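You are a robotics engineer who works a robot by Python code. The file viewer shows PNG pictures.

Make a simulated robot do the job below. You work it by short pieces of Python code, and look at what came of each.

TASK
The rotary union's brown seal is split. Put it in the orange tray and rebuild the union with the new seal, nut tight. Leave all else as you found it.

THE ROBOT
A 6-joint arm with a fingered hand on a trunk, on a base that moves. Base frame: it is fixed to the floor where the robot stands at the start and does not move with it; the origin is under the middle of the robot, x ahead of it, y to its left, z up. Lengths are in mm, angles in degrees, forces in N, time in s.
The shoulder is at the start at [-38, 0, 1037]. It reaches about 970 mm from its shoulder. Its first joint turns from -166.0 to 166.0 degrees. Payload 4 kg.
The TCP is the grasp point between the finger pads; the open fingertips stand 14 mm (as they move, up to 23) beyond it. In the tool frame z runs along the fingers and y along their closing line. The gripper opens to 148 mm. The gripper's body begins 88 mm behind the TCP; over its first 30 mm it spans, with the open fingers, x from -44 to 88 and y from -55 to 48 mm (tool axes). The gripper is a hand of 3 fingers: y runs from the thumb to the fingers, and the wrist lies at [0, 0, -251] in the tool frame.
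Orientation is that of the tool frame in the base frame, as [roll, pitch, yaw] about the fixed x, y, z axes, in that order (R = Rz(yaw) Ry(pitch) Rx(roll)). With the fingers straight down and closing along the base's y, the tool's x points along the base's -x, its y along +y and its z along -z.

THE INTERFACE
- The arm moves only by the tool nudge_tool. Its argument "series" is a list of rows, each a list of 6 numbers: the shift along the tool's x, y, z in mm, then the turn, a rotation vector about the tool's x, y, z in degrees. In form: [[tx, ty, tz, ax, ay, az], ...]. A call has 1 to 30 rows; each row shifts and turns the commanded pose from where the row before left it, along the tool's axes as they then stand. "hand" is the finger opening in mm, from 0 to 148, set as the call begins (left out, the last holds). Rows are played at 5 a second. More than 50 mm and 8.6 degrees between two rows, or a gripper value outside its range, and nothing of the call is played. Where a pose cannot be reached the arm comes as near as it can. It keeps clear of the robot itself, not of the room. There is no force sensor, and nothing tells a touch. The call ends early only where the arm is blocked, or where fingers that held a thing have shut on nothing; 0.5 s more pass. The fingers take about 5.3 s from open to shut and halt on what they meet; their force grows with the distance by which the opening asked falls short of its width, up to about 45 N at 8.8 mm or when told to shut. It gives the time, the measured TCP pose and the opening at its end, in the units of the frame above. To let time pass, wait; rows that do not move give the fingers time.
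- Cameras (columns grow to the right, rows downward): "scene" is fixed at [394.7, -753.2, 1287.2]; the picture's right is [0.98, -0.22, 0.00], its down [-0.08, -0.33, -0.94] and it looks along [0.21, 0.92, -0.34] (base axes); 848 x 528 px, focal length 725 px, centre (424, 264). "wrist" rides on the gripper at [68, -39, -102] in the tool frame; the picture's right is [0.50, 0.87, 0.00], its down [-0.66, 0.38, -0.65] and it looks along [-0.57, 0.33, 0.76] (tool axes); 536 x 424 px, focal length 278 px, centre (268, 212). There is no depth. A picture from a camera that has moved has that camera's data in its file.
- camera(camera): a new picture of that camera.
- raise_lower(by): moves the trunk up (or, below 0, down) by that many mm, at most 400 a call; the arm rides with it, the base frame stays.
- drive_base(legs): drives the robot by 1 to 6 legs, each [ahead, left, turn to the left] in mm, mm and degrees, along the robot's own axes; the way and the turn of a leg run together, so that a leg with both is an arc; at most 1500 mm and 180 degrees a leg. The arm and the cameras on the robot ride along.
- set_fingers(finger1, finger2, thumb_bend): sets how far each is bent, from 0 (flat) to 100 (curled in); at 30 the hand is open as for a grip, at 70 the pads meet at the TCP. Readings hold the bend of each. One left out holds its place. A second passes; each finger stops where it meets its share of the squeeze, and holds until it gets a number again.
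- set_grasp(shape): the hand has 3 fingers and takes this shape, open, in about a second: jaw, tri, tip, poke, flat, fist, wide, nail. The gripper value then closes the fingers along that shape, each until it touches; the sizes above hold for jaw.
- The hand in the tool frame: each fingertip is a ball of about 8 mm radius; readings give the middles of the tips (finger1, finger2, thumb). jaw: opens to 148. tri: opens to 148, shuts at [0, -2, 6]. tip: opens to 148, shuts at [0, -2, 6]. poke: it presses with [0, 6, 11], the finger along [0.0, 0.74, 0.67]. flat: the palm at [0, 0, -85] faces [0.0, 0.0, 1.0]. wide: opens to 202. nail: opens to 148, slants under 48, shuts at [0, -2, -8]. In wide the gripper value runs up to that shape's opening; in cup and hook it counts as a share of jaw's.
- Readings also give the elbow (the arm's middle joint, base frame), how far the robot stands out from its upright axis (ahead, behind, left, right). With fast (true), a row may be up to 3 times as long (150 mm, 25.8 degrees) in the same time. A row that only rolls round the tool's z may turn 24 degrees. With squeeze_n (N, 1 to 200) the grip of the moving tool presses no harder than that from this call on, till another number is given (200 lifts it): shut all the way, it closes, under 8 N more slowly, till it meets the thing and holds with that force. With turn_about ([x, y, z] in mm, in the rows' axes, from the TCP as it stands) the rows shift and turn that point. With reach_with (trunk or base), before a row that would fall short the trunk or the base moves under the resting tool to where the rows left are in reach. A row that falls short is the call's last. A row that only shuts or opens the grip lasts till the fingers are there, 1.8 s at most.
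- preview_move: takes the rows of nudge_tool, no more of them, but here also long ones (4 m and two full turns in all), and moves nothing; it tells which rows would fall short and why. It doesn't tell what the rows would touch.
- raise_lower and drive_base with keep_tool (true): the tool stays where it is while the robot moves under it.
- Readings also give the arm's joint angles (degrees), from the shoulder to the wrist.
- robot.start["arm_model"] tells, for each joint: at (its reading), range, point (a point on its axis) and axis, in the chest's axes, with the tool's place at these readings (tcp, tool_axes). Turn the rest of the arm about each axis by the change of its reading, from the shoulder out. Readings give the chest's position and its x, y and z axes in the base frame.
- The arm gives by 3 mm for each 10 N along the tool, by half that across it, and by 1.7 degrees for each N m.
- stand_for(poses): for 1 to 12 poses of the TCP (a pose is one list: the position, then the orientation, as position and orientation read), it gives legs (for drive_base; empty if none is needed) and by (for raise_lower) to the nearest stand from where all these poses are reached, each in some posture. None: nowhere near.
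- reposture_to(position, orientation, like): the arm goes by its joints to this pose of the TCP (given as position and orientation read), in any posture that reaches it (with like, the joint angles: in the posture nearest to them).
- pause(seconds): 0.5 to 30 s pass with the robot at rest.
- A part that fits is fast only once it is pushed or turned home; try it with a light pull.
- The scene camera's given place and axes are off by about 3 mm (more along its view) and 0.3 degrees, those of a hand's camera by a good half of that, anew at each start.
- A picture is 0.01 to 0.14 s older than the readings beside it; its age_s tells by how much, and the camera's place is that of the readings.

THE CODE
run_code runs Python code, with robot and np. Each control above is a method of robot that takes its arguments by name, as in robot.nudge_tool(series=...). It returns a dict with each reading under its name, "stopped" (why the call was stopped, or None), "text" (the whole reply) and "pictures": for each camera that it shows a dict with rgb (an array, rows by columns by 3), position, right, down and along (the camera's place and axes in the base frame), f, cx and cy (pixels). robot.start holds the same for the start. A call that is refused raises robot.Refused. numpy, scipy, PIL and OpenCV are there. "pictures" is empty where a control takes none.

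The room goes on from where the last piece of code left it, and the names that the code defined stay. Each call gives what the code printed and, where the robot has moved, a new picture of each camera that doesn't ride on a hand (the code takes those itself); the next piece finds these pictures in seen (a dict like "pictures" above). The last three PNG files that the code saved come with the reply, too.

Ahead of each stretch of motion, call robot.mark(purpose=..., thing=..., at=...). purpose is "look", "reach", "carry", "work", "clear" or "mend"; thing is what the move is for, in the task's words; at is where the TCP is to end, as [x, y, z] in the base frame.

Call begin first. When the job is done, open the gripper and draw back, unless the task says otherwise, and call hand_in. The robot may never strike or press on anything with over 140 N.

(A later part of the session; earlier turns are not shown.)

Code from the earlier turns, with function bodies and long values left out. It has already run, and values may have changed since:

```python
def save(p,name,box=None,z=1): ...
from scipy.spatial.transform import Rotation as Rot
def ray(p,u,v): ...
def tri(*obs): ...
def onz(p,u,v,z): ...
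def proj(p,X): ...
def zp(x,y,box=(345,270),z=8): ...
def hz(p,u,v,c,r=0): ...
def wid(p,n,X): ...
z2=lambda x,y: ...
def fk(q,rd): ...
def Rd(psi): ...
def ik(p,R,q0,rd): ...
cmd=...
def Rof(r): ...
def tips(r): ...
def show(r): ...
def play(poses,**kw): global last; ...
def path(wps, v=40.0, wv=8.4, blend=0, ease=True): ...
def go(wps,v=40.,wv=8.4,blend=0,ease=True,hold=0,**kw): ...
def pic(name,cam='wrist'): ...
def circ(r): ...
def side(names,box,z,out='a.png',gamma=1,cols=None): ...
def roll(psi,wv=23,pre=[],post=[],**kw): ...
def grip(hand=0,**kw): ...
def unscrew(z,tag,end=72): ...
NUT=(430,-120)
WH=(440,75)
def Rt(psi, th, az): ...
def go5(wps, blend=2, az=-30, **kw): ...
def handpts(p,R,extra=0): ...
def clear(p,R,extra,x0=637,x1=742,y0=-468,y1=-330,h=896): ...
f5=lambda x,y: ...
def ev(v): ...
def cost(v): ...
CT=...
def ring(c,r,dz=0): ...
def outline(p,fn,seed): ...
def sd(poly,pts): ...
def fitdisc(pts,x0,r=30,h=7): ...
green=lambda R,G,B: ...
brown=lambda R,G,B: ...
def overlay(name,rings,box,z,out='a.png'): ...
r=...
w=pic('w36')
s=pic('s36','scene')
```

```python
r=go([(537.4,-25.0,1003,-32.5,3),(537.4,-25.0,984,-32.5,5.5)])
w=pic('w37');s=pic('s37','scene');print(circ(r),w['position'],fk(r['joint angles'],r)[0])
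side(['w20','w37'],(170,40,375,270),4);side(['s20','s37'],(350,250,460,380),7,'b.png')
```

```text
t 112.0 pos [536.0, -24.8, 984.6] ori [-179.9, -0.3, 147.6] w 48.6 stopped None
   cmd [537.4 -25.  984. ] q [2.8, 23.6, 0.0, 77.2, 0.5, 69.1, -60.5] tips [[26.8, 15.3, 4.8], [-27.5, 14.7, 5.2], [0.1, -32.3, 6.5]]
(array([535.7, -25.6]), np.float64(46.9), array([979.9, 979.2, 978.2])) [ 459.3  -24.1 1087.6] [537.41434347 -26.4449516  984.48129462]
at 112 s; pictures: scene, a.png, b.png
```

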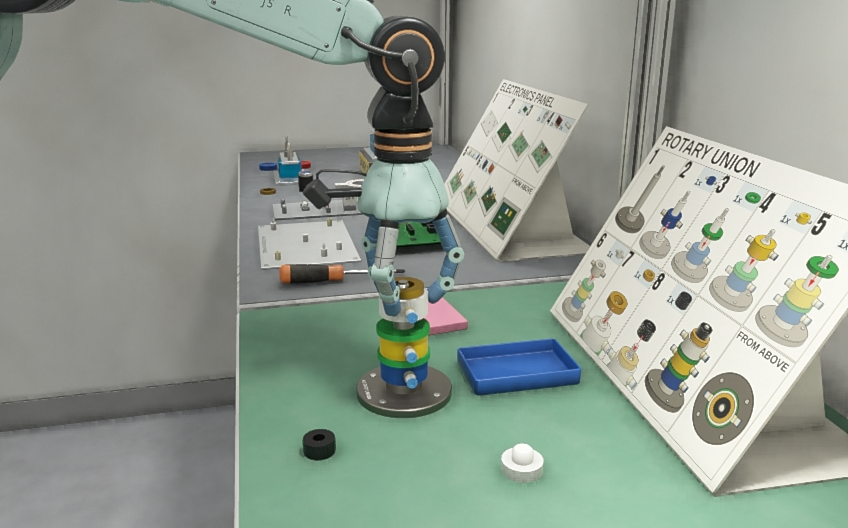

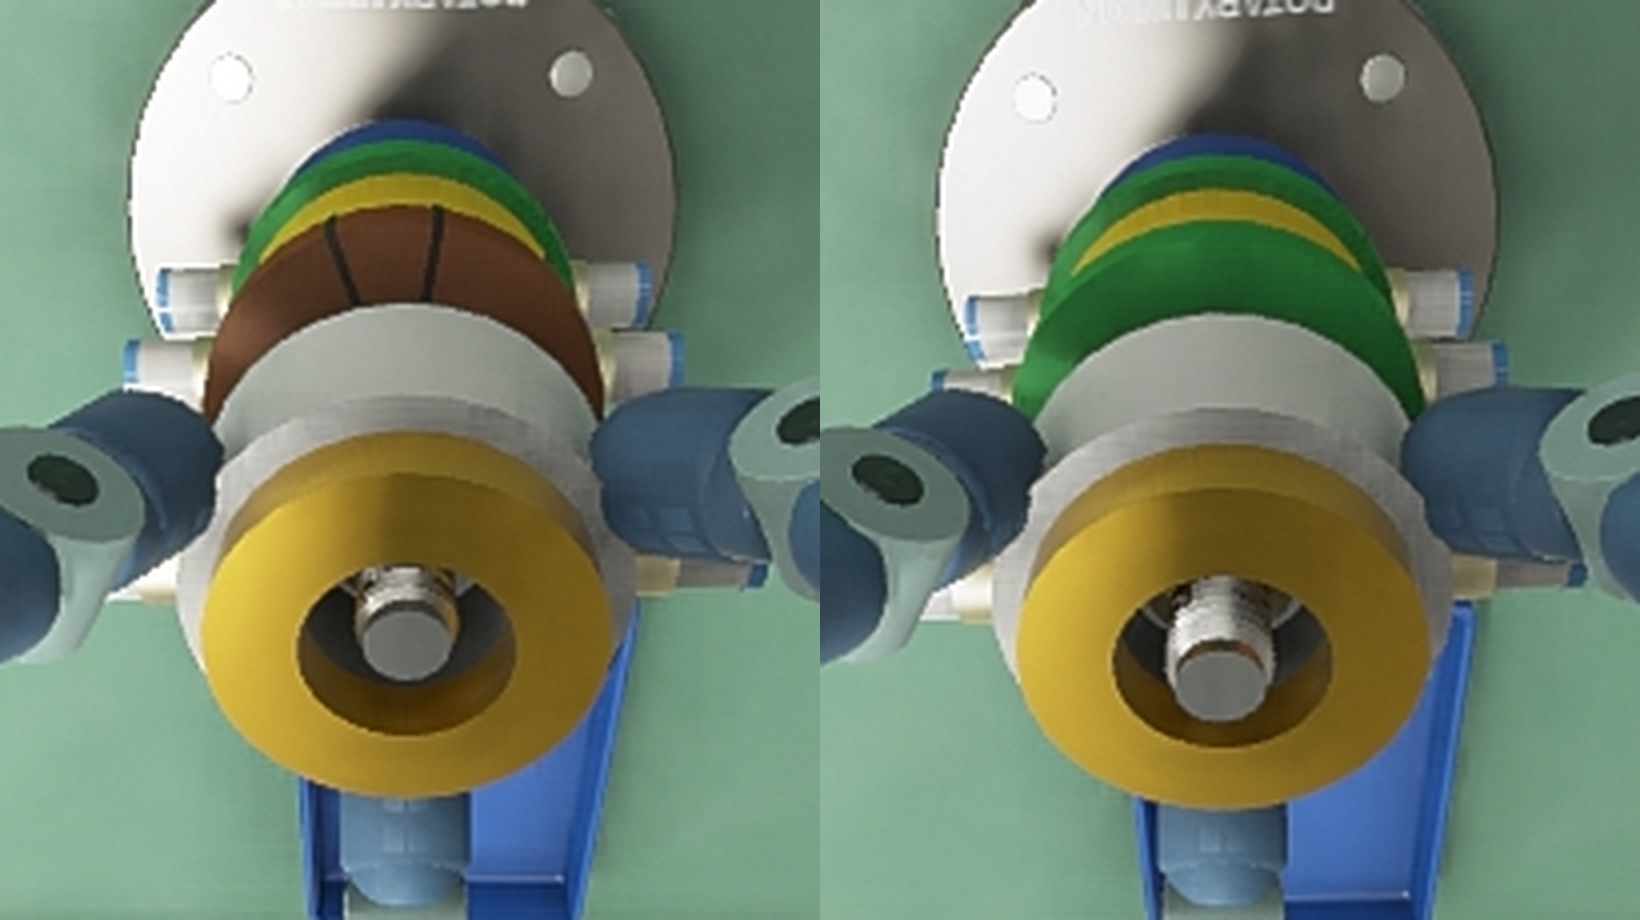

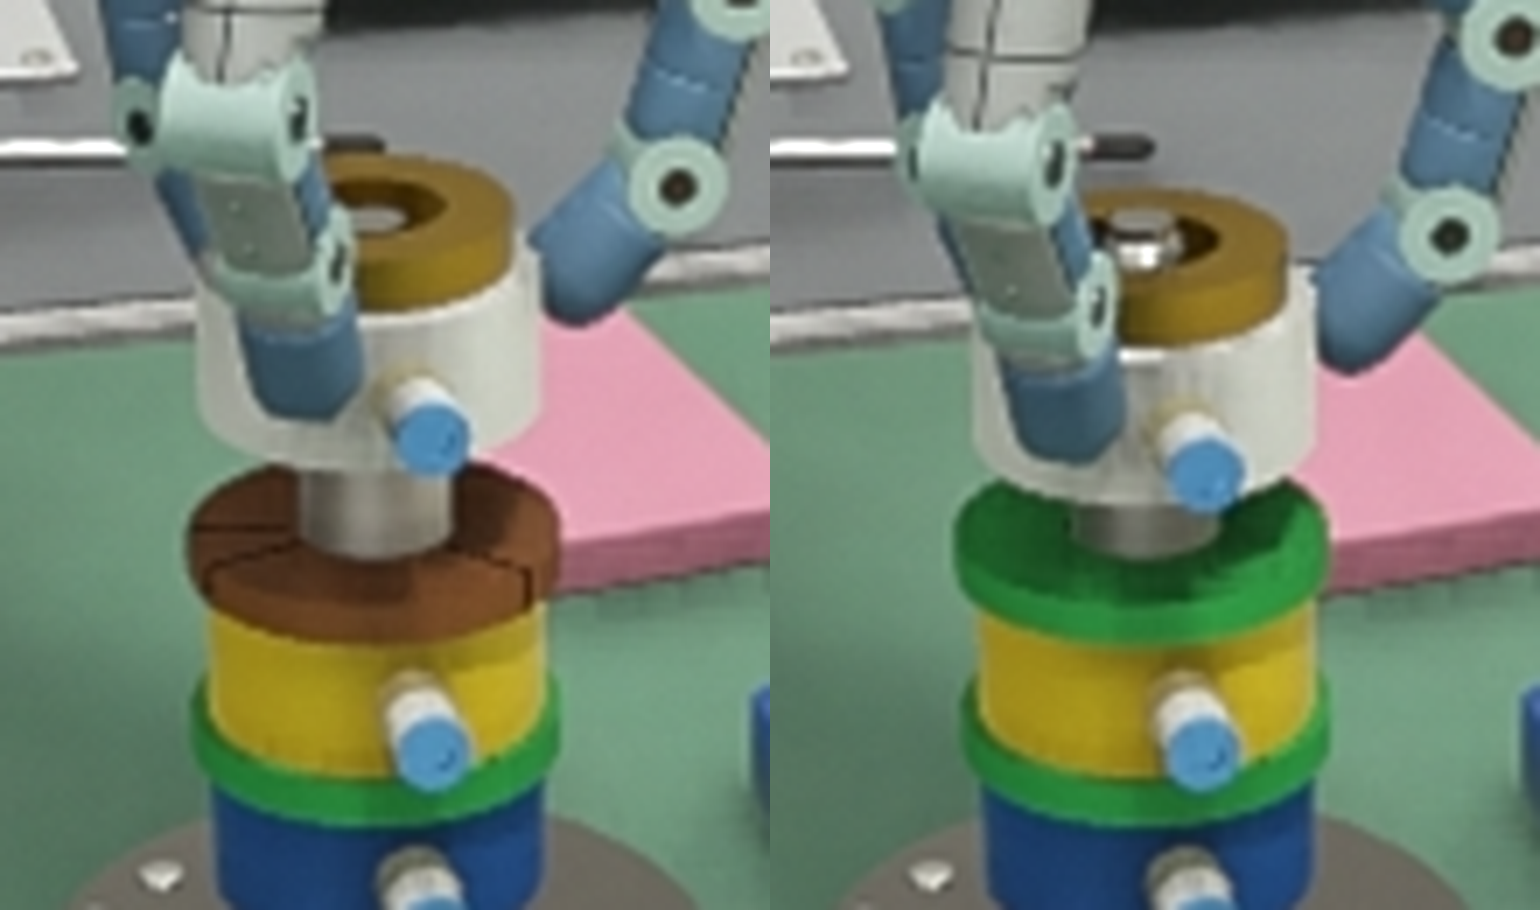

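```python
r=go([(537.3,-25.4,973,-32.5,5),(537.3,-25.4,967.3,-32.5,3)])
w=pic('w38');s=pic('s38','scene');print(circ(r),w['position'],fk(r['joint angles'],r)[0])
side(['w19','w38'],(170,60,375,280),4);side(['s18','s38'],(350,265,460,395),7,'b.png')
```

```text
t 113.3 pos [537.2, -27.1, 970.2] ori [-180.0, -0.2, 147.6] w 48.6 stopped None
   cmd [537.3 -25.4 967.3] q [2.9, 24.3, 0.0, 78.6, 0.6, 66.8, -60.7] tips [[26.8, 15.3, 4.8], [-27.5, 14.7, 5.2], [0.1, -32.3, 6.5]]
(array([536.9, -27.9]), np.float64(46.9), array([965.5, 964.9, 963.7])) [ 459.9  -24.6 1072.8] [538.0825826  -26.94690536 969.40486666]
at 113 s; pictures: scene, a.png, b.png
```

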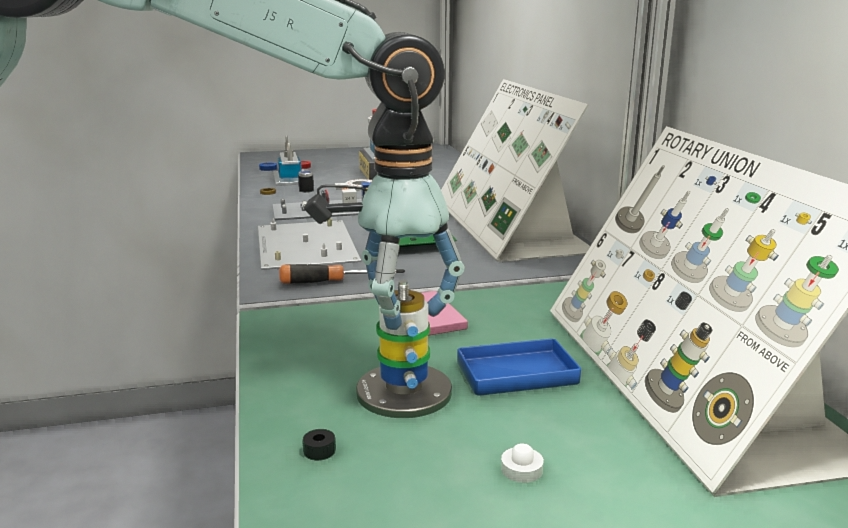

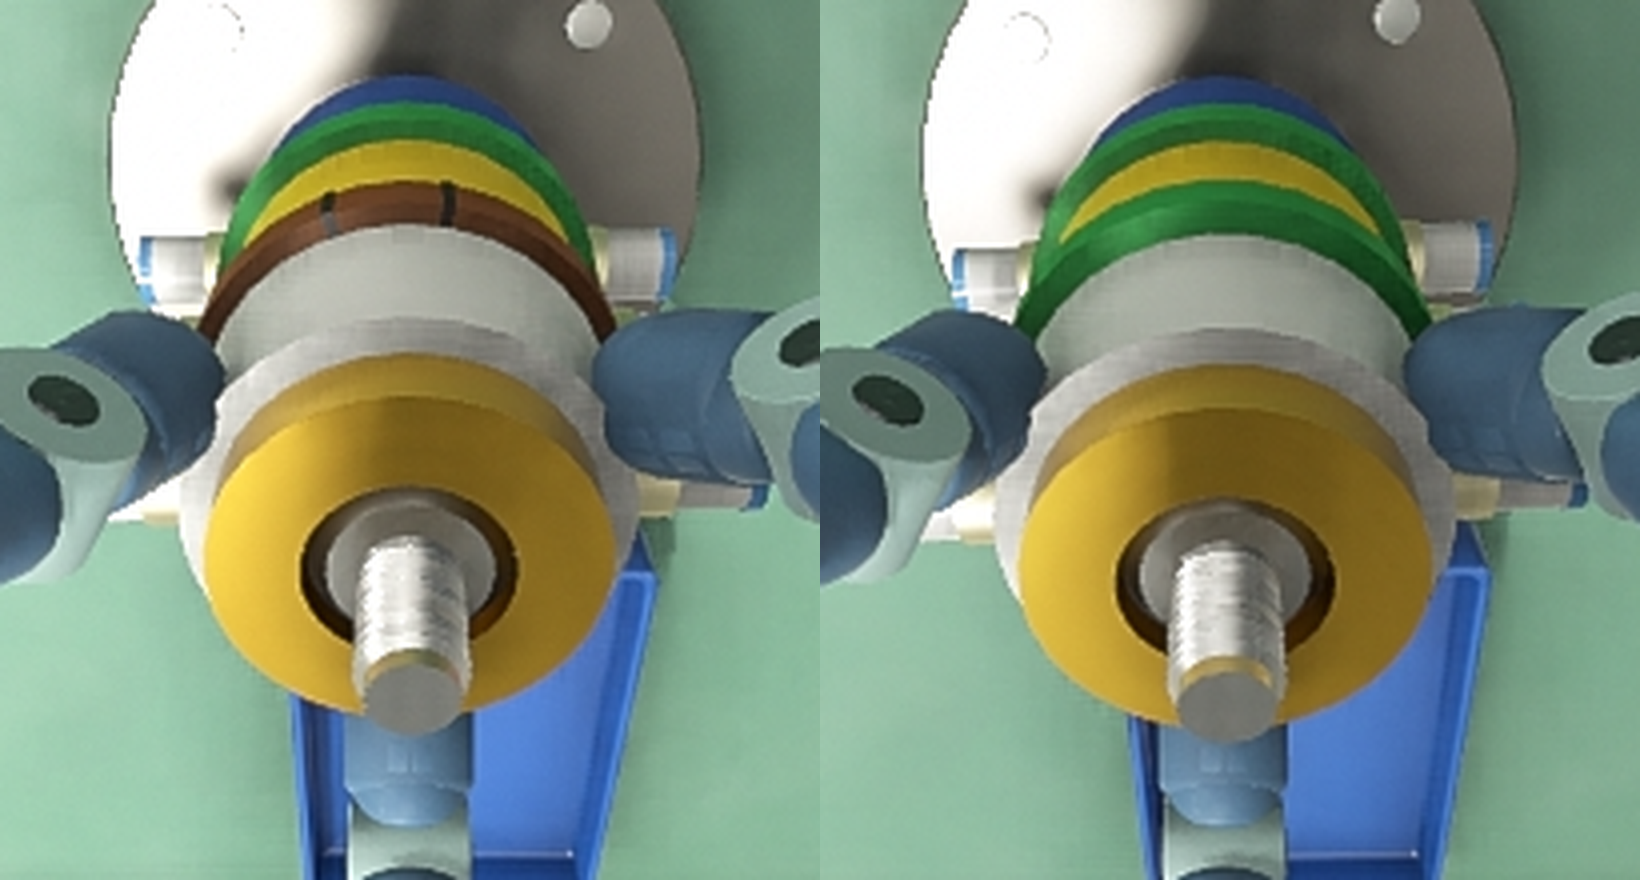

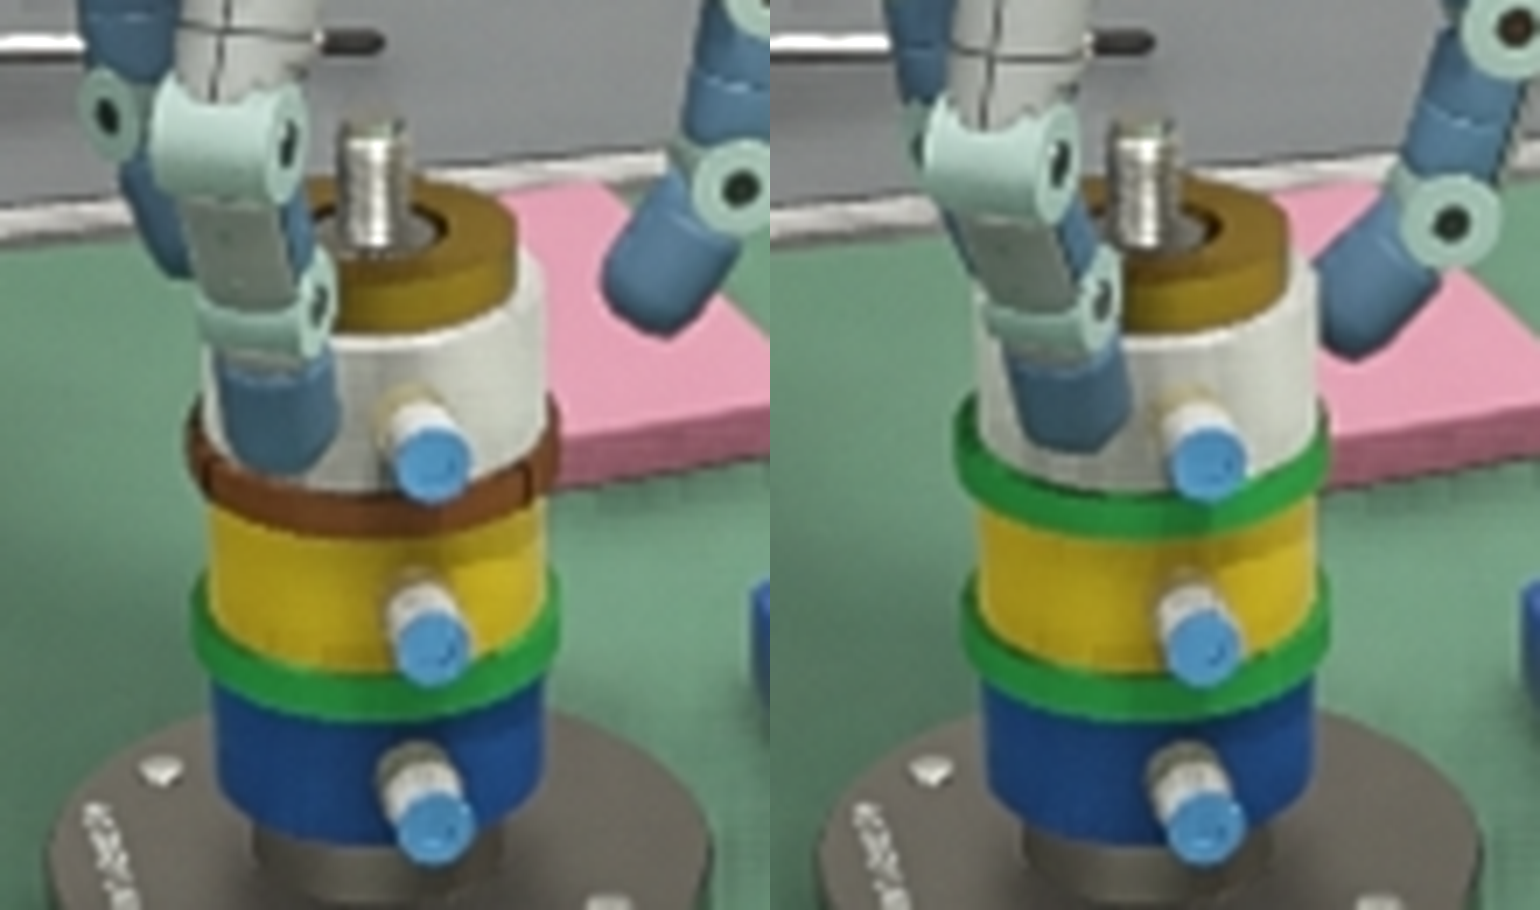

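```python
robot.mark(purpose='clear',thing='white housing with brass washer',at=[536.5,-27,1000])
R=cmd['R']
r=play([((537.3,-25.4,z),R) for z in (968.5,969,970,976,988,998)],hand=68)
robot.mark(purpose='reach',thing='nut of the rotary union',at=[429,-121.7,877.5])
r=go([(537,-25.5,1028,-32,30),(526,-35,1040,-30,40),(455,-98,1030,-30,45),(*NUT,985,-30,45),(*NUT,903,-30,38),(429.3,-120,877.5,-30,13)],blend=1.5,hand=46)
w=pic('w39');s=pic('s39','scene');print(w['position'],fk(r['joint angles'],r)[0])
side(['w17','w39'],(200,110,345,260),5);side(['s16','s39'],(350,265,460,425),6,'b.png')
```

```text
t 114.9 pos [535.0, -27.1, 999.5] ori [-180.0, -0.1, 147.5] w 67.7 stopped None
   cmd [537.3 -25.4 998. ] q [2.9, 22.8, 0.0, 76.0, 0.6, 70.8, -60.6] tips [[35.0, 21.4, 5.5], [-35.3, 20.4, 5.9], [0.0, -41.5, 6.1]]
t 117.3 pos [429.2, -120.2, 879.2] ori [180.0, -0.2, 149.9] w 46.6 stopped None
   cmd [ 429.3 -120.   877.5] q [15.1, 18.3, 0.0, 106.7, 4.0, 45.0, -77.6] tips [[26.8, 14.9, 5.5], [-27.2, 14.6, 6.1], [0.0, -30.8, 6.0]]
[ 350.8 -119.4  982. ] [ 429.92746837 -119.09324514  878.50518026]
at 117 s; pictures: scene, a.png, b.png
```

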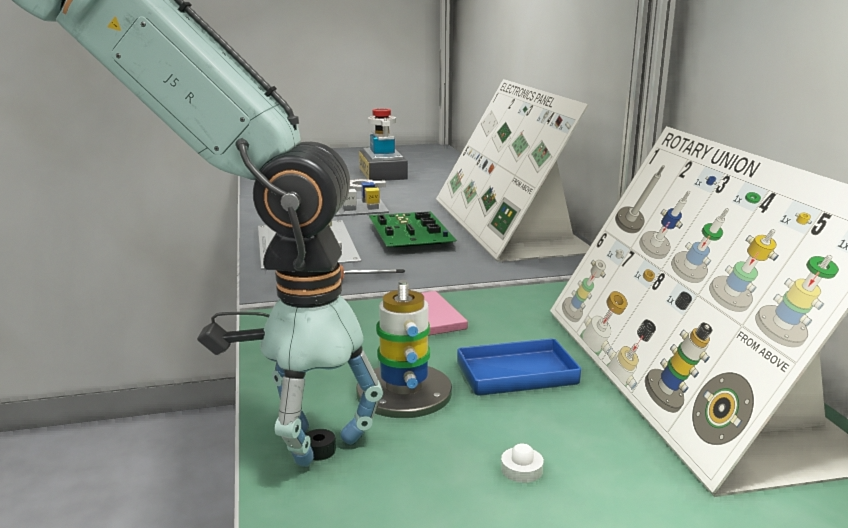

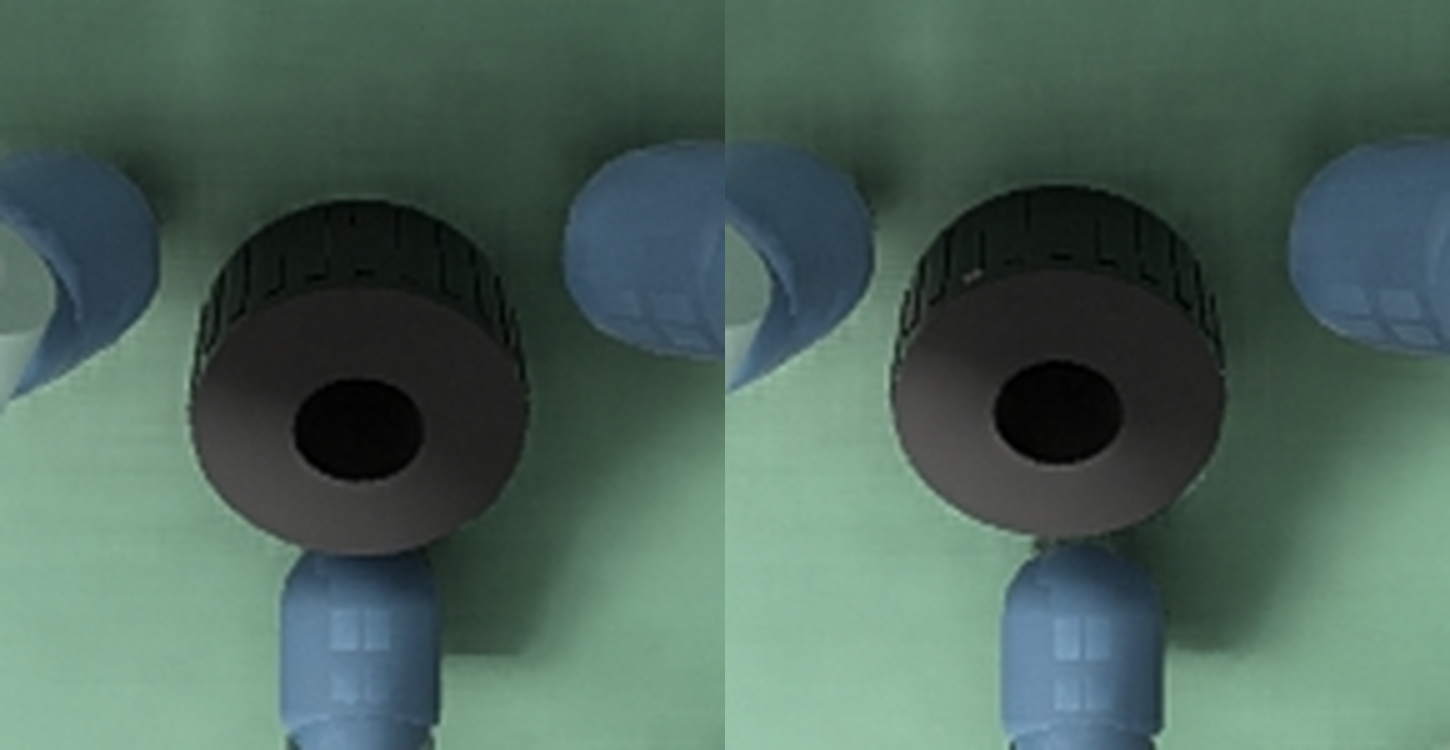

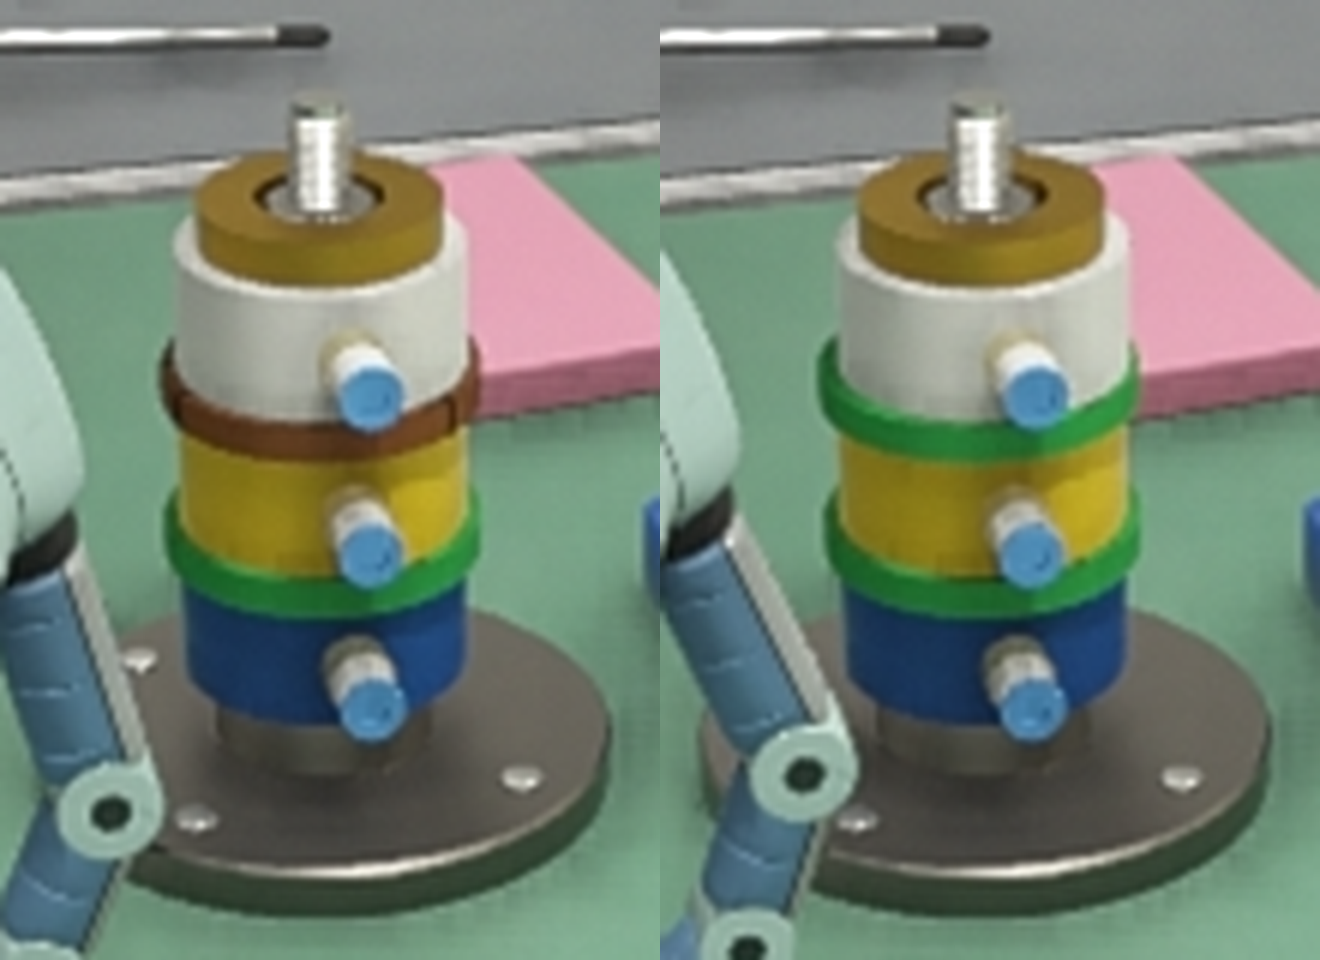

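```python
r=play([((429.3,-122.2,875.7),cmd['R'])]*6,hand=0,squeeze_n=25)
w=pic('w40');s=pic('s40','scene');print(circ(r),w['position'],fk(r['joint angles'],r)[0])
side(['w16','w40'],(200,110,345,260),5,gamma=.6);side(['s16','s40'],(275,400,375,490),7,'b.png',gamma=.6)
```

```text
t 118.7 pos [430.0, -120.6, 876.7] ori [180.0, -0.2, 149.9] w 25.6 stopped None
   cmd [ 429.3 -122.2  875.7] q [15.4, 18.5, 0.0, 106.6, 4.0, 44.8, -78.0] tips [[18.1, 9.8, 5.0], [-17.3, 10.6, 6.3], [0.1, -19.3, 6.1]]
(array([ 430.2, -119.8]), np.float64(24.1), array([871.8, 870.3, 870.6])) [ 352.7 -122.3  979.4] [ 430.48204842 -122.13726206  877.39548132]
at 119 s; pictures: scene, a.png, b.png
```

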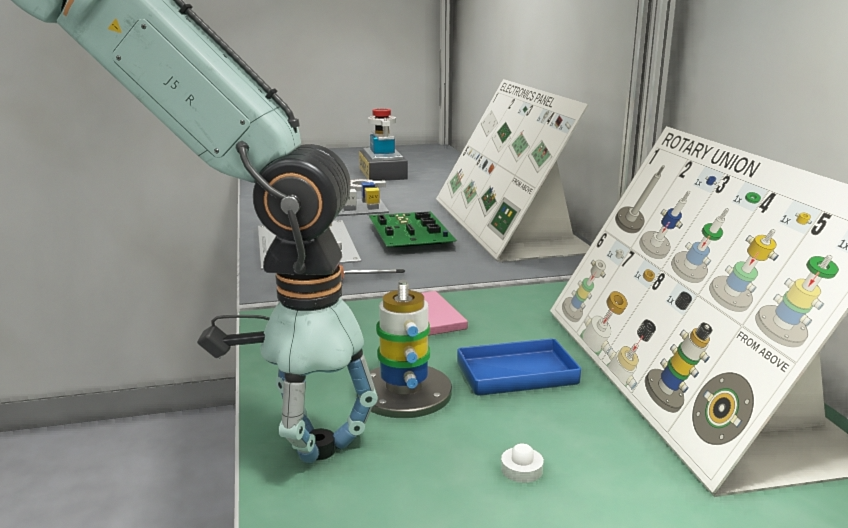

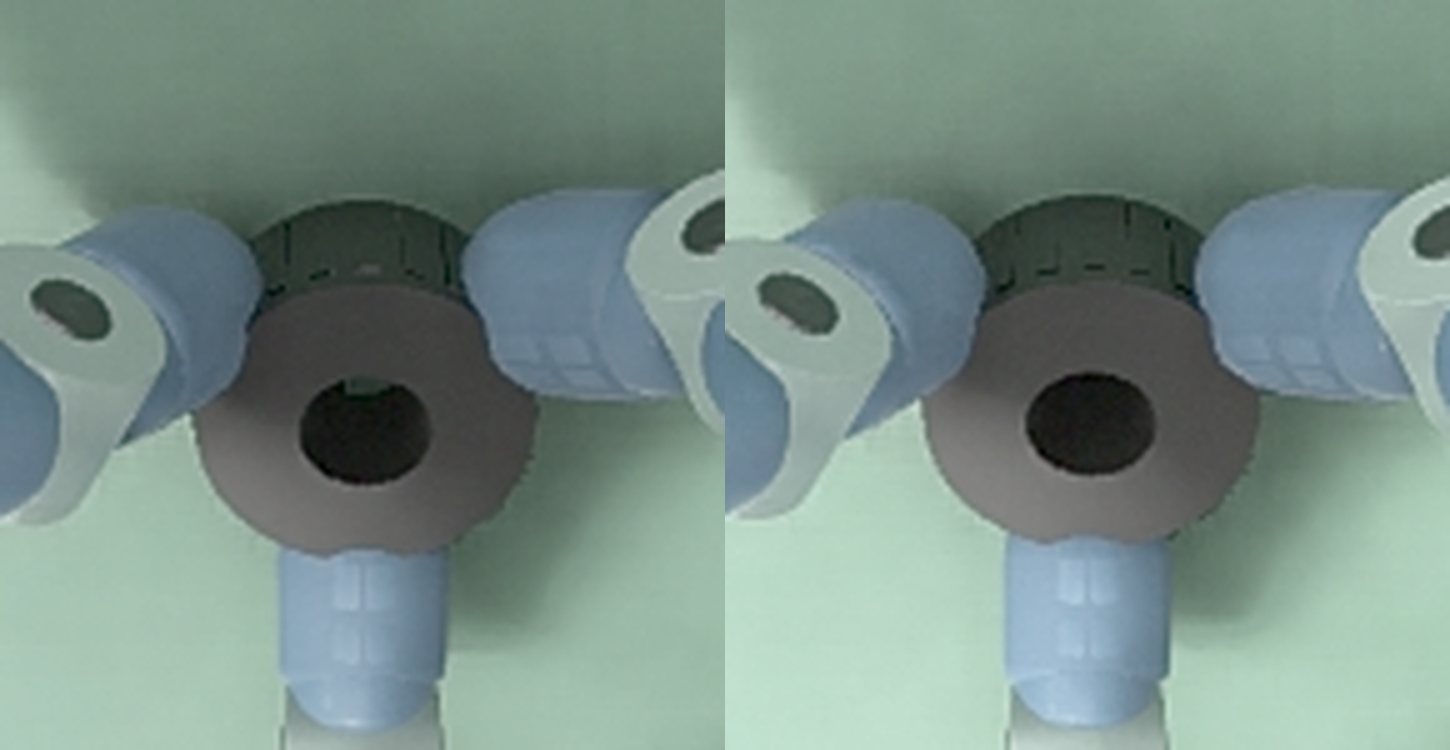

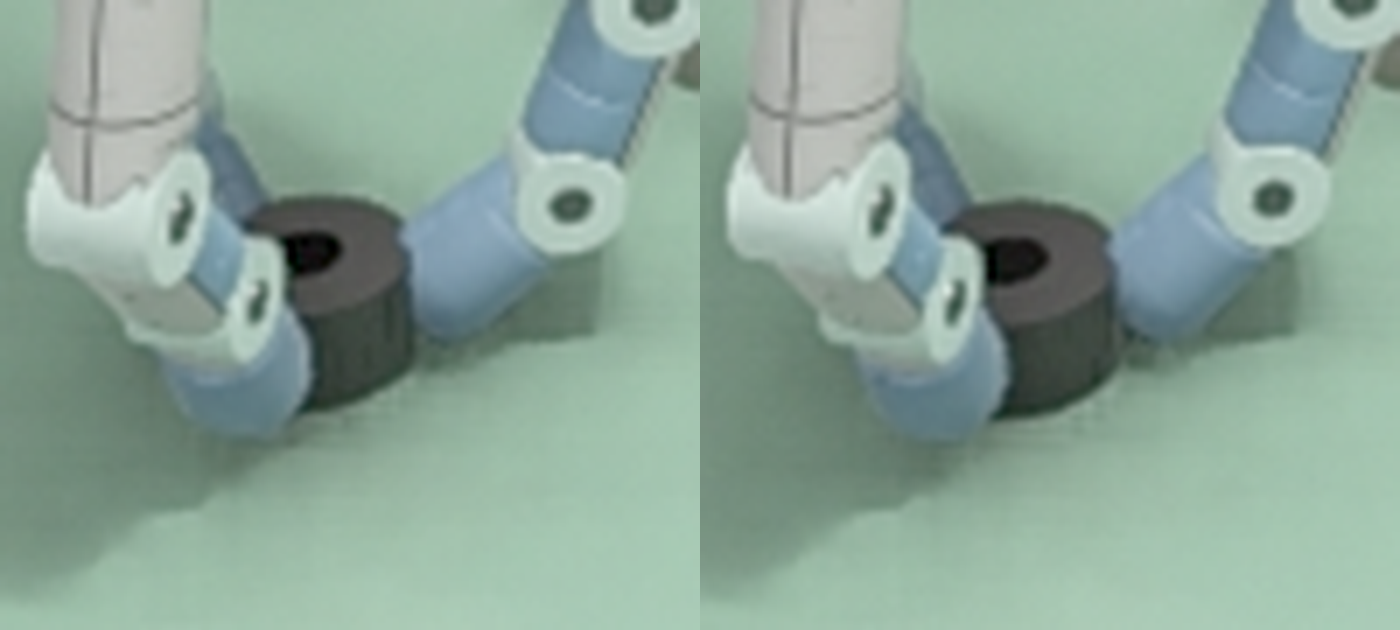

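```python
robot.mark(purpose='carry',thing='nut of the rotary union',at=[536.5,-27.2,1001])
r=go([(429.3,-122,895,-28,14),(*NUT,985,2,40),(458,-96,1034,28,40),(527,-35,1042,64,40),(536.8,-26.2,1032,72,18),(536.8,-26.2,1017,72,9)],blend=1.5)
w=pic('w41');s=pic('s41','scene');print(circ(r),w['position'],fk(r['joint angles'],r)[0])
side(['w14','w41'],(185,10,360,240),4,gamma=.7);side(['s14','s41'],(365,240,445,330),10,'b.png',gamma=.7)
```

```text
t 122.5 pos [536.5, -27.5, 1017.6] ori [179.8, -0.3, -107.8] w 26.7 stopped None
   cmd [ 536.8  -26.2 1017. ] q [2.9, 22.3, 0.0, 73.9, 0.3, 73.5, -165.1] tips [[18.6, 10.7, 5.3], [-17.6, 11.5, 4.8], [0.2, -17.5, 4.4]]
(array([534., -27.]), np.float64(24.1), array([1012.4, 1012.7, 1013.1])) [ 554.2 -103.7 1120.9] [ 537.99013987  -27.73595546 1016.93240232]
at 122 s; pictures: scene, a.png, b.png
```

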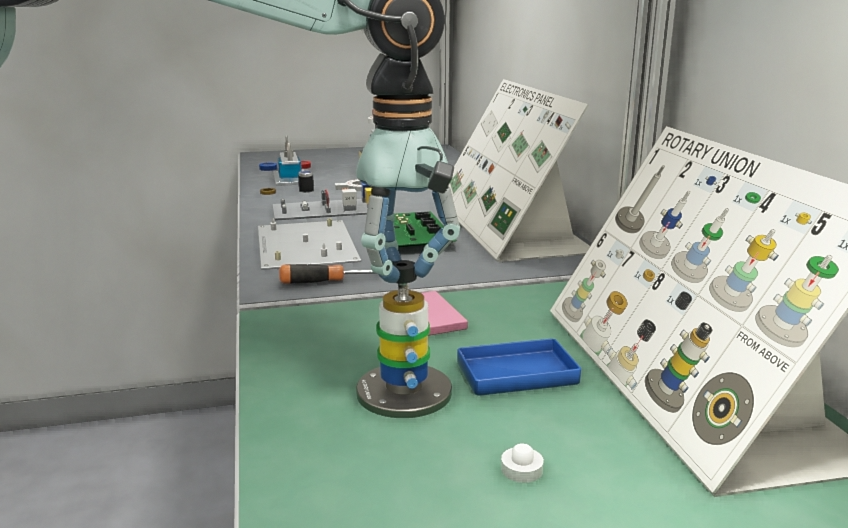

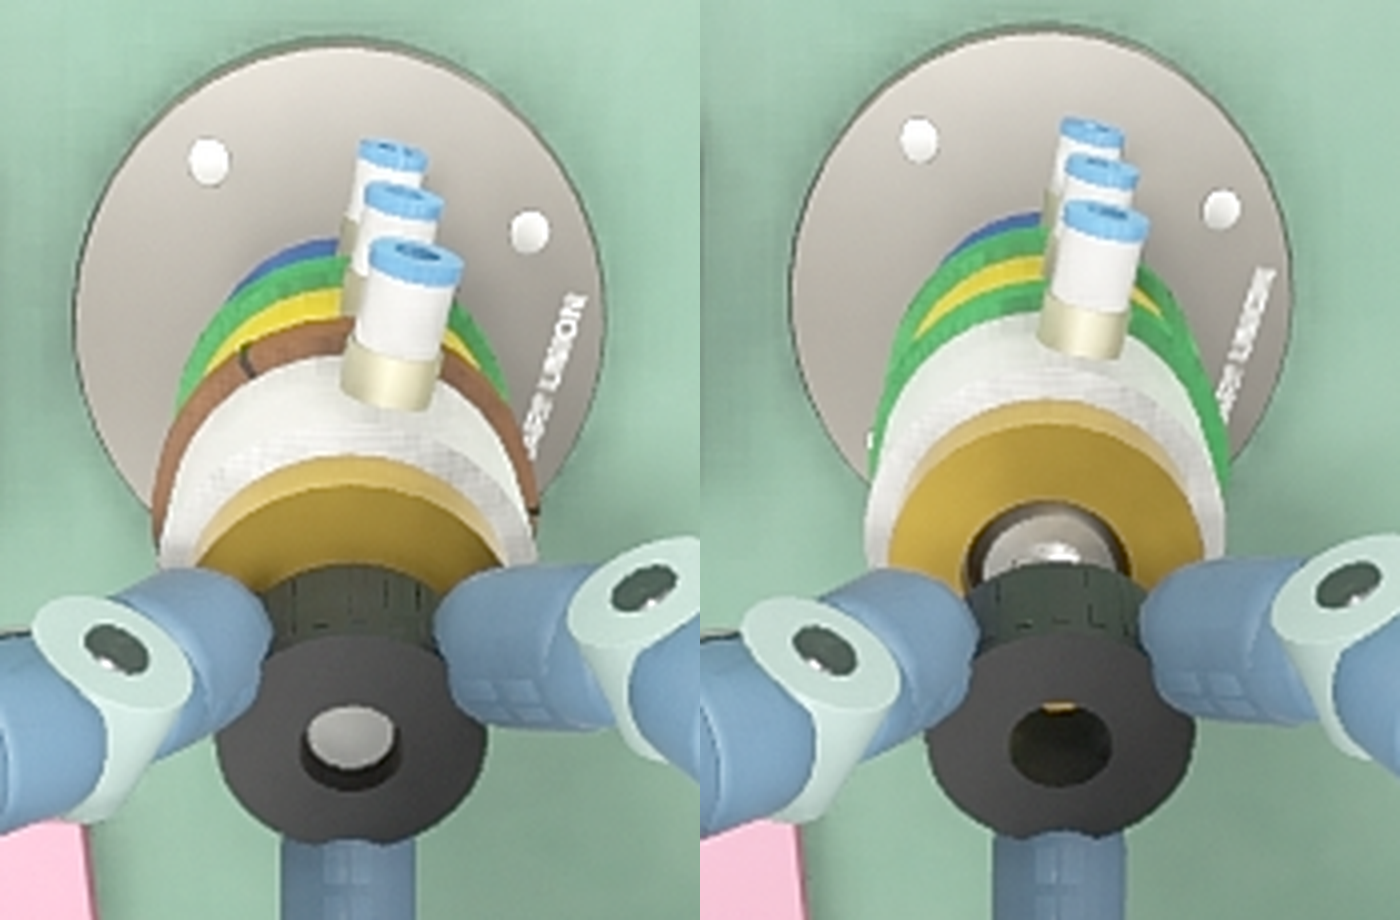

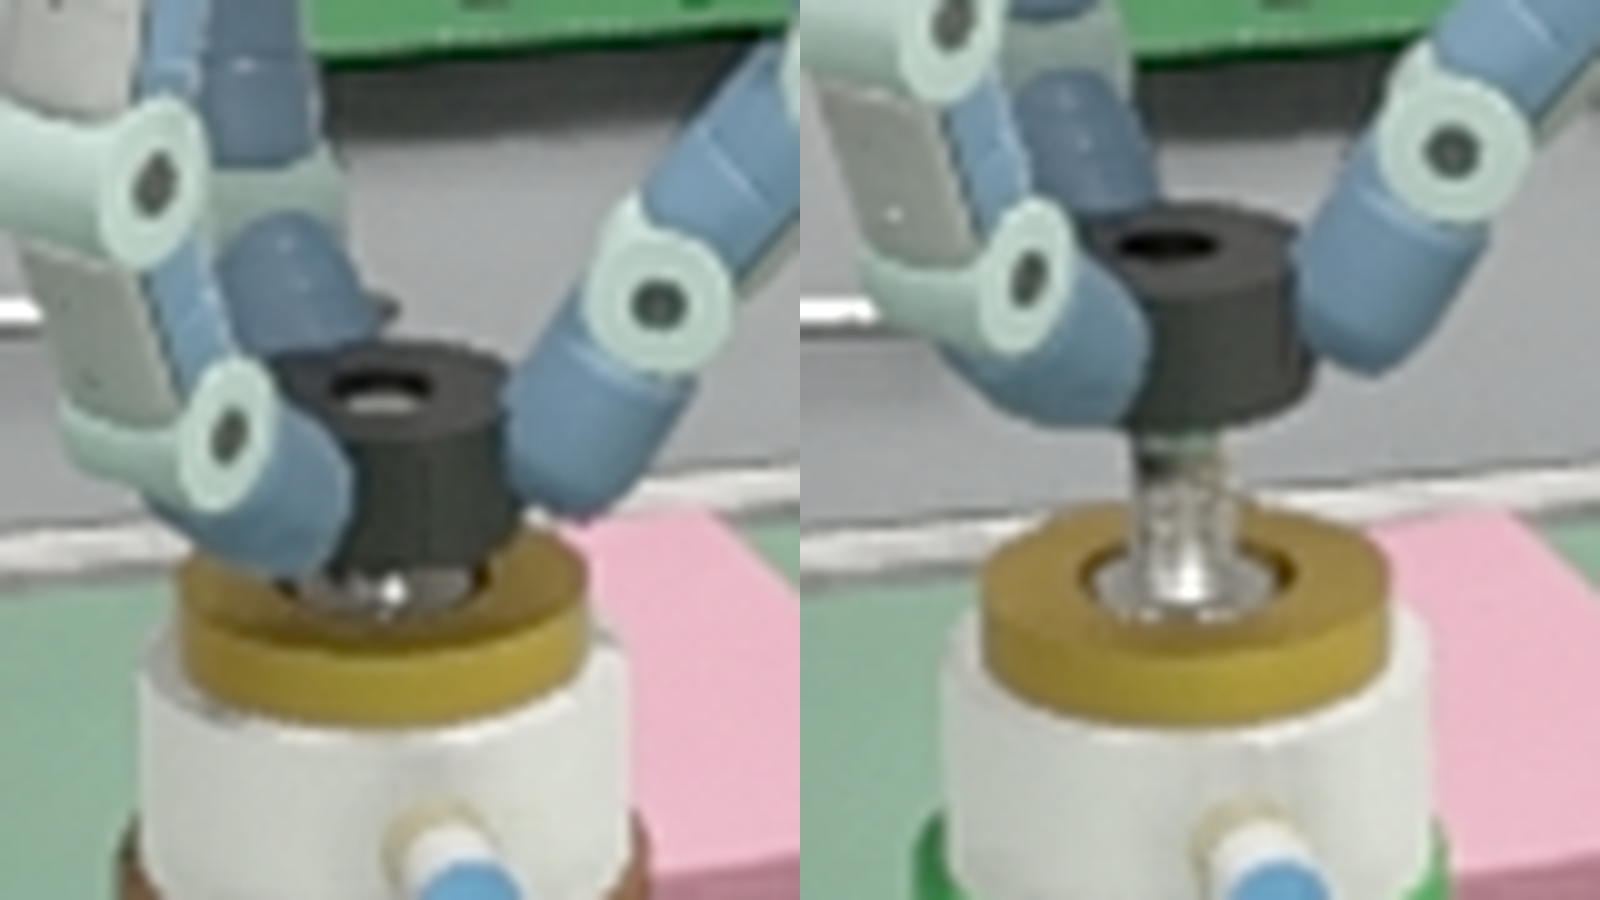

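```python
g=lambda x,y:(185+x/4,10+y/4)
for dz in (17.0,17.6,18.2):
    z0=1000.2+3;z1=z0+dz
    out=[]
    for a,b,h in [((209,160),(219,139),872.5),((529,231),(521,209),872.5),((349,483),(347,423),980.5),((339,37),(341,23),862.5),((347,236),(345,211),885.5)]:
        out.append((onz(CT,*g(*b),h-z1)-onz(CT,*g(*a),h-z0))[:2].round(1).tolist())
    print(dz,out)
print('nut',onz(CT,*g(360,746),-3)-onz(CT,*g(351,748),-2.7))
```

```text
17.0 [[-0.4, 0.6], [0.0, 0.6], [-0.4, 0.0], [-0.4, 0.4], [-0.3, -0.2]]
17.6 [[-0.3, 0.6], [0.1, 0.7], [-0.2, 0.0], [-0.3, 0.4], [-0.2, -0.2]]
18.2 [[-0.2, 0.5], [0.3, 0.8], [0.0, 0.0], [-0.3, 0.4], [-0.1, -0.2]]
nut [-0.1  1.  -0.3]
at 122 s; pictures: none, as the robot has not moved
```

```python
R=cmd['R']
r=play([((537.9,-26.1,z),R) for z in (1016.3,1015,1013,1010.5,1008)])
w=pic('w42');s=pic('s42','scene');print(circ(r),w['position'],fk(r['joint angles'],r)[0])
side(['w41','w42'],(228,120,318,225),8,gamma=.55);side(['s41','s42'],(365,240,445,330),10,'b.png',gamma=.7)
```

```text
t 123.8 pos [537.8, -27.2, 1009.1] ori [179.8, -0.3, -107.8] w 26.7 stopped None
   cmd [ 537.9  -26.1 1008. ] q [2.8, 22.8, 0.0, 74.7, 0.3, 72.3, -165.0] tips [[18.6, 10.7, 5.3], [-17.6, 11.5, 4.8], [0.2, -17.5, 4.4]]
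(array([535.3, -26.7]), np.float64(24.1), array([1003.9, 1004.2, 1004.6])) [ 555.5 -103.  1109.9] [ 538.72866595  -26.86659331 1007.12406312]
at 124 s; pictures: scene, a.png, b.png
```

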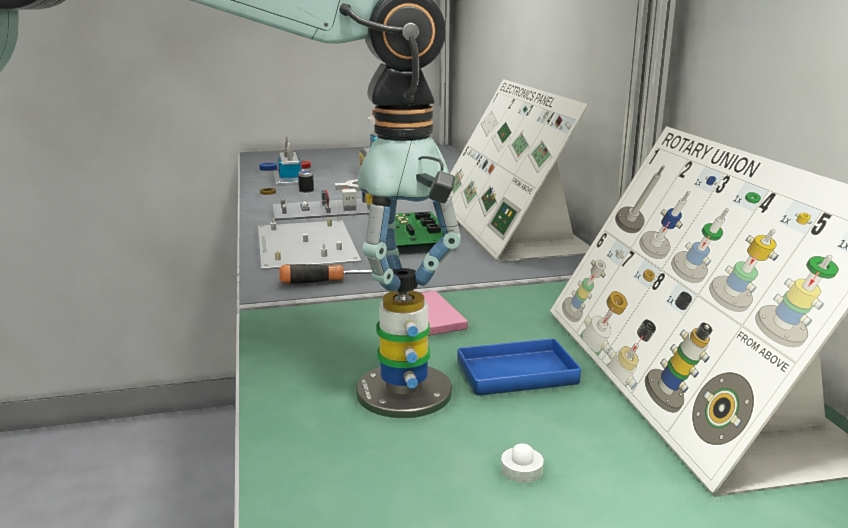

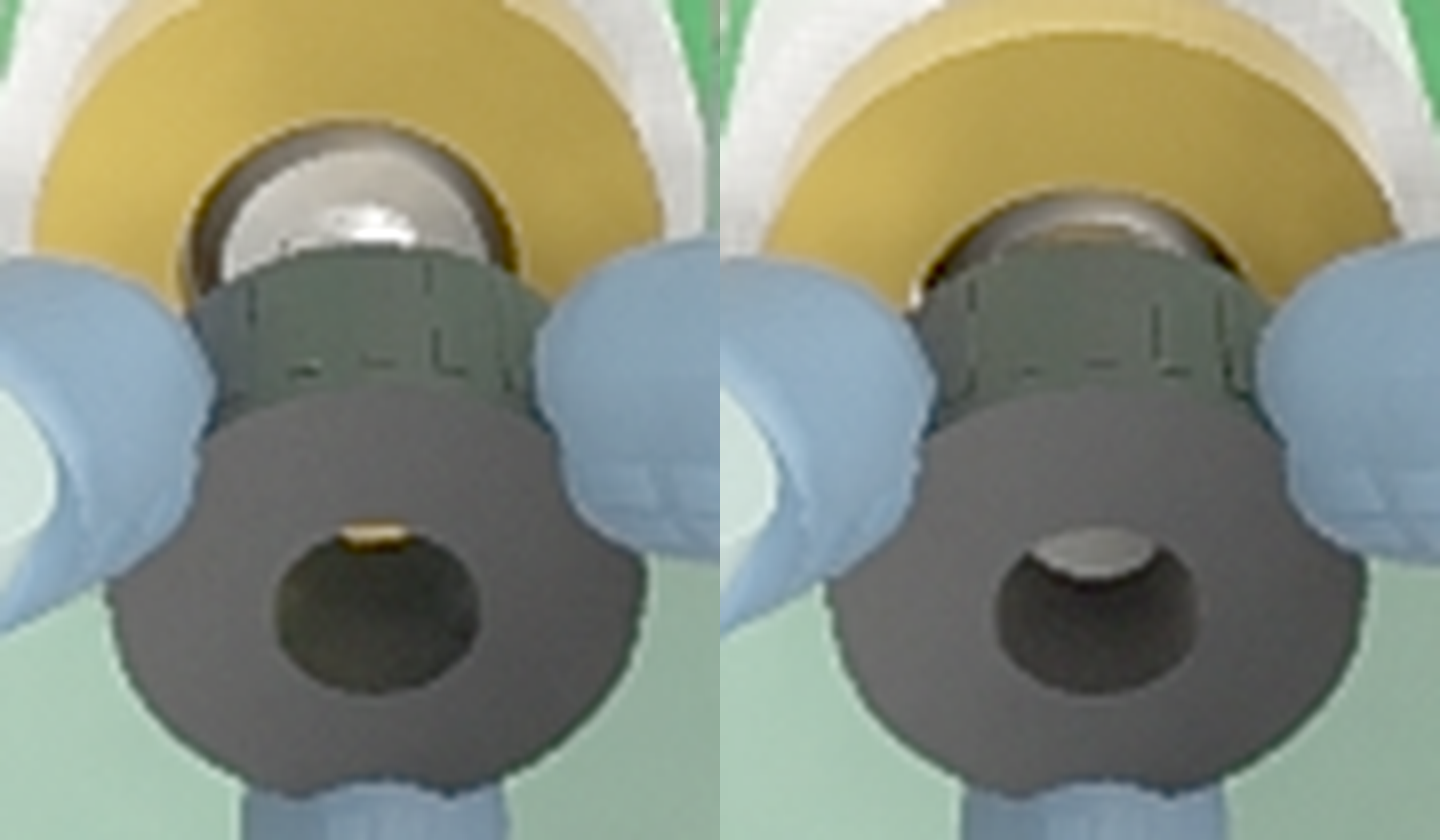

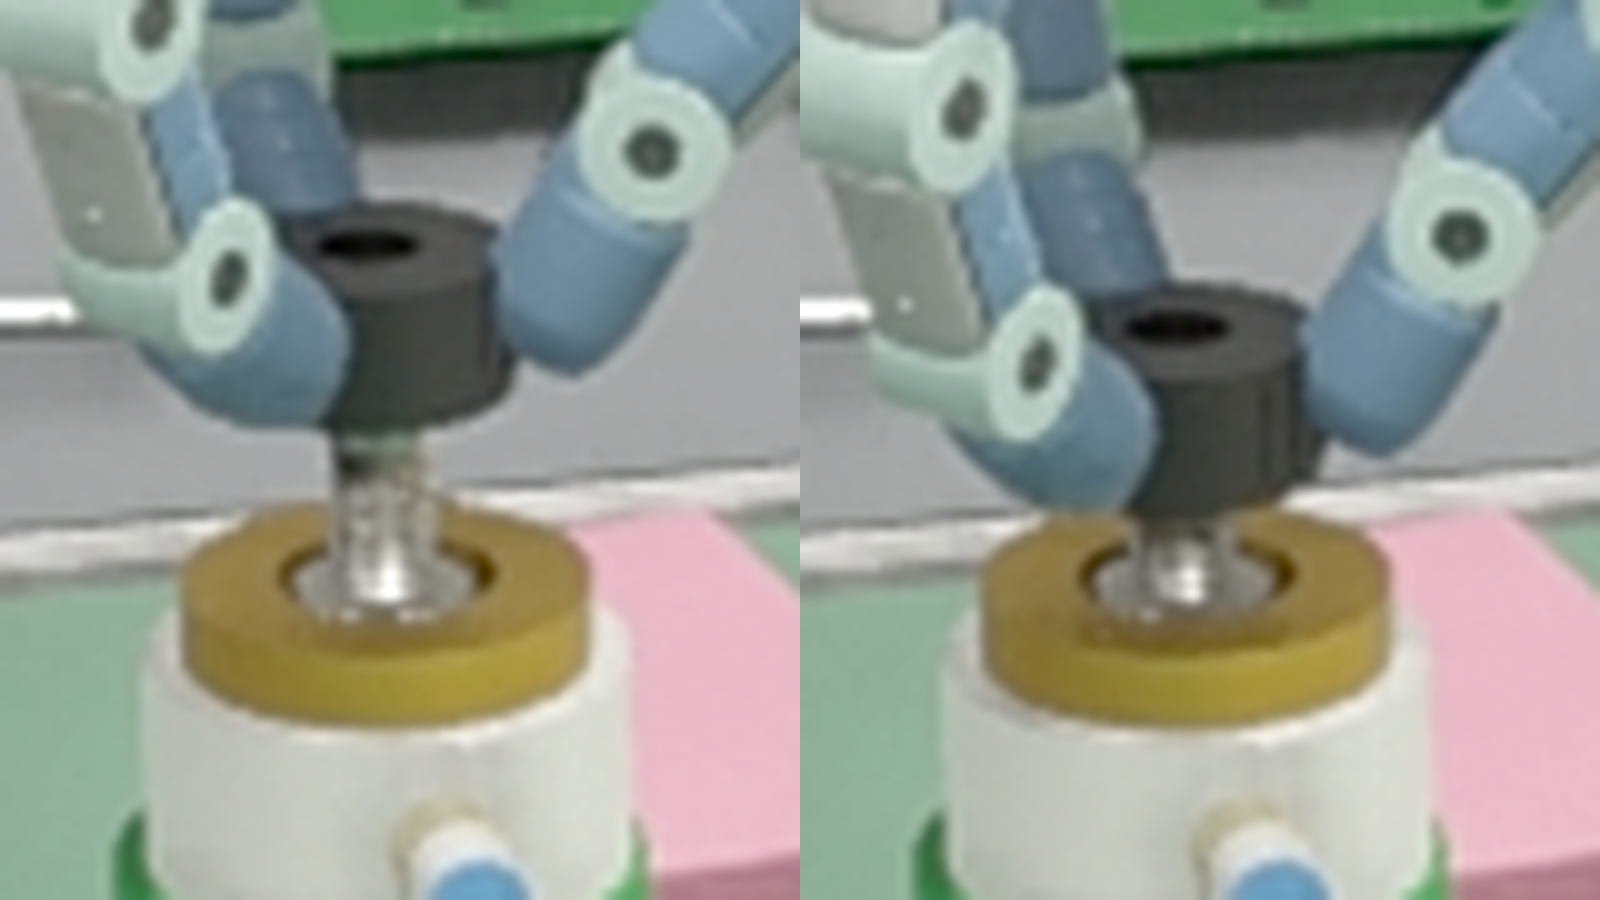

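```python
R=cmd['R']
r=play([((537.9,-26.1,z),R) for z in (1005.5,1003,1001,999.3)])
w=pic('w43');s=pic('s43','scene');print(w['position'])
robot.mark(purpose='work',thing='nut of the rotary union (screw on)',at=[536.6,-27.2,999])
A=np.array([536.9,-26.0,0]);off=np.array([1.0,-0.1,0])
poses=[]
for k in range(1,13):
    d=-8.4*k;poses.append((A+Rot.from_euler('z',d,degrees=True).apply(off)+[0,0,999.3-.04*k],Rd(72+d)))
r=play(poses);cmd['psi']=72-8.4*12
w=pic('w44');s=pic('s44','scene');print(circ(r),w['position'],fk(r['joint angles'],r)[0])
side(['w14','w43','w44'],(233,120,313,225),6.5,gamma=.55);side(['s14','s43','s44'],(370,250,440,330),7.5,'b.png',gamma=.7)
```

```text
t 124.8 pos [537.8, -28.2, 1001.4] ori [179.9, -0.2, -107.8] w 26.9 stopped None
   cmd [537.9 -26.1 999.3] q [2.9, 23.0, 0.0, 75.4, 0.4, 71.3, -165.1] tips [[18.6, 10.7, 5.3], [-16.8, 12.2, 5.1], [0.2, -17.5, 4.4]]
[ 555.3 -104.1 1104.1]
t 127.7 pos [536.2, -28.3, 1002.0] ori [-179.9, -0.1, 151.5] w 27.2 stopped None
   cmd [536.6 -27.  998.8] q [3.0, 22.6, 0.0, 76.0, 0.5, 71.0, -64.6] tips [[18.6, 10.7, 5.3], [-16.8, 12.2, 5.1], [0.2, -17.5, 4.4]]
(array([536.9, -26. ]), np.float64(23.8), array([996.7, 996.8, 997.6])) [ 457.5  -31.9 1103.6] [ 536.52500773  -28.55946444 1001.79854162]
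at 128 s; pictures: scene, a.png, b.png
```

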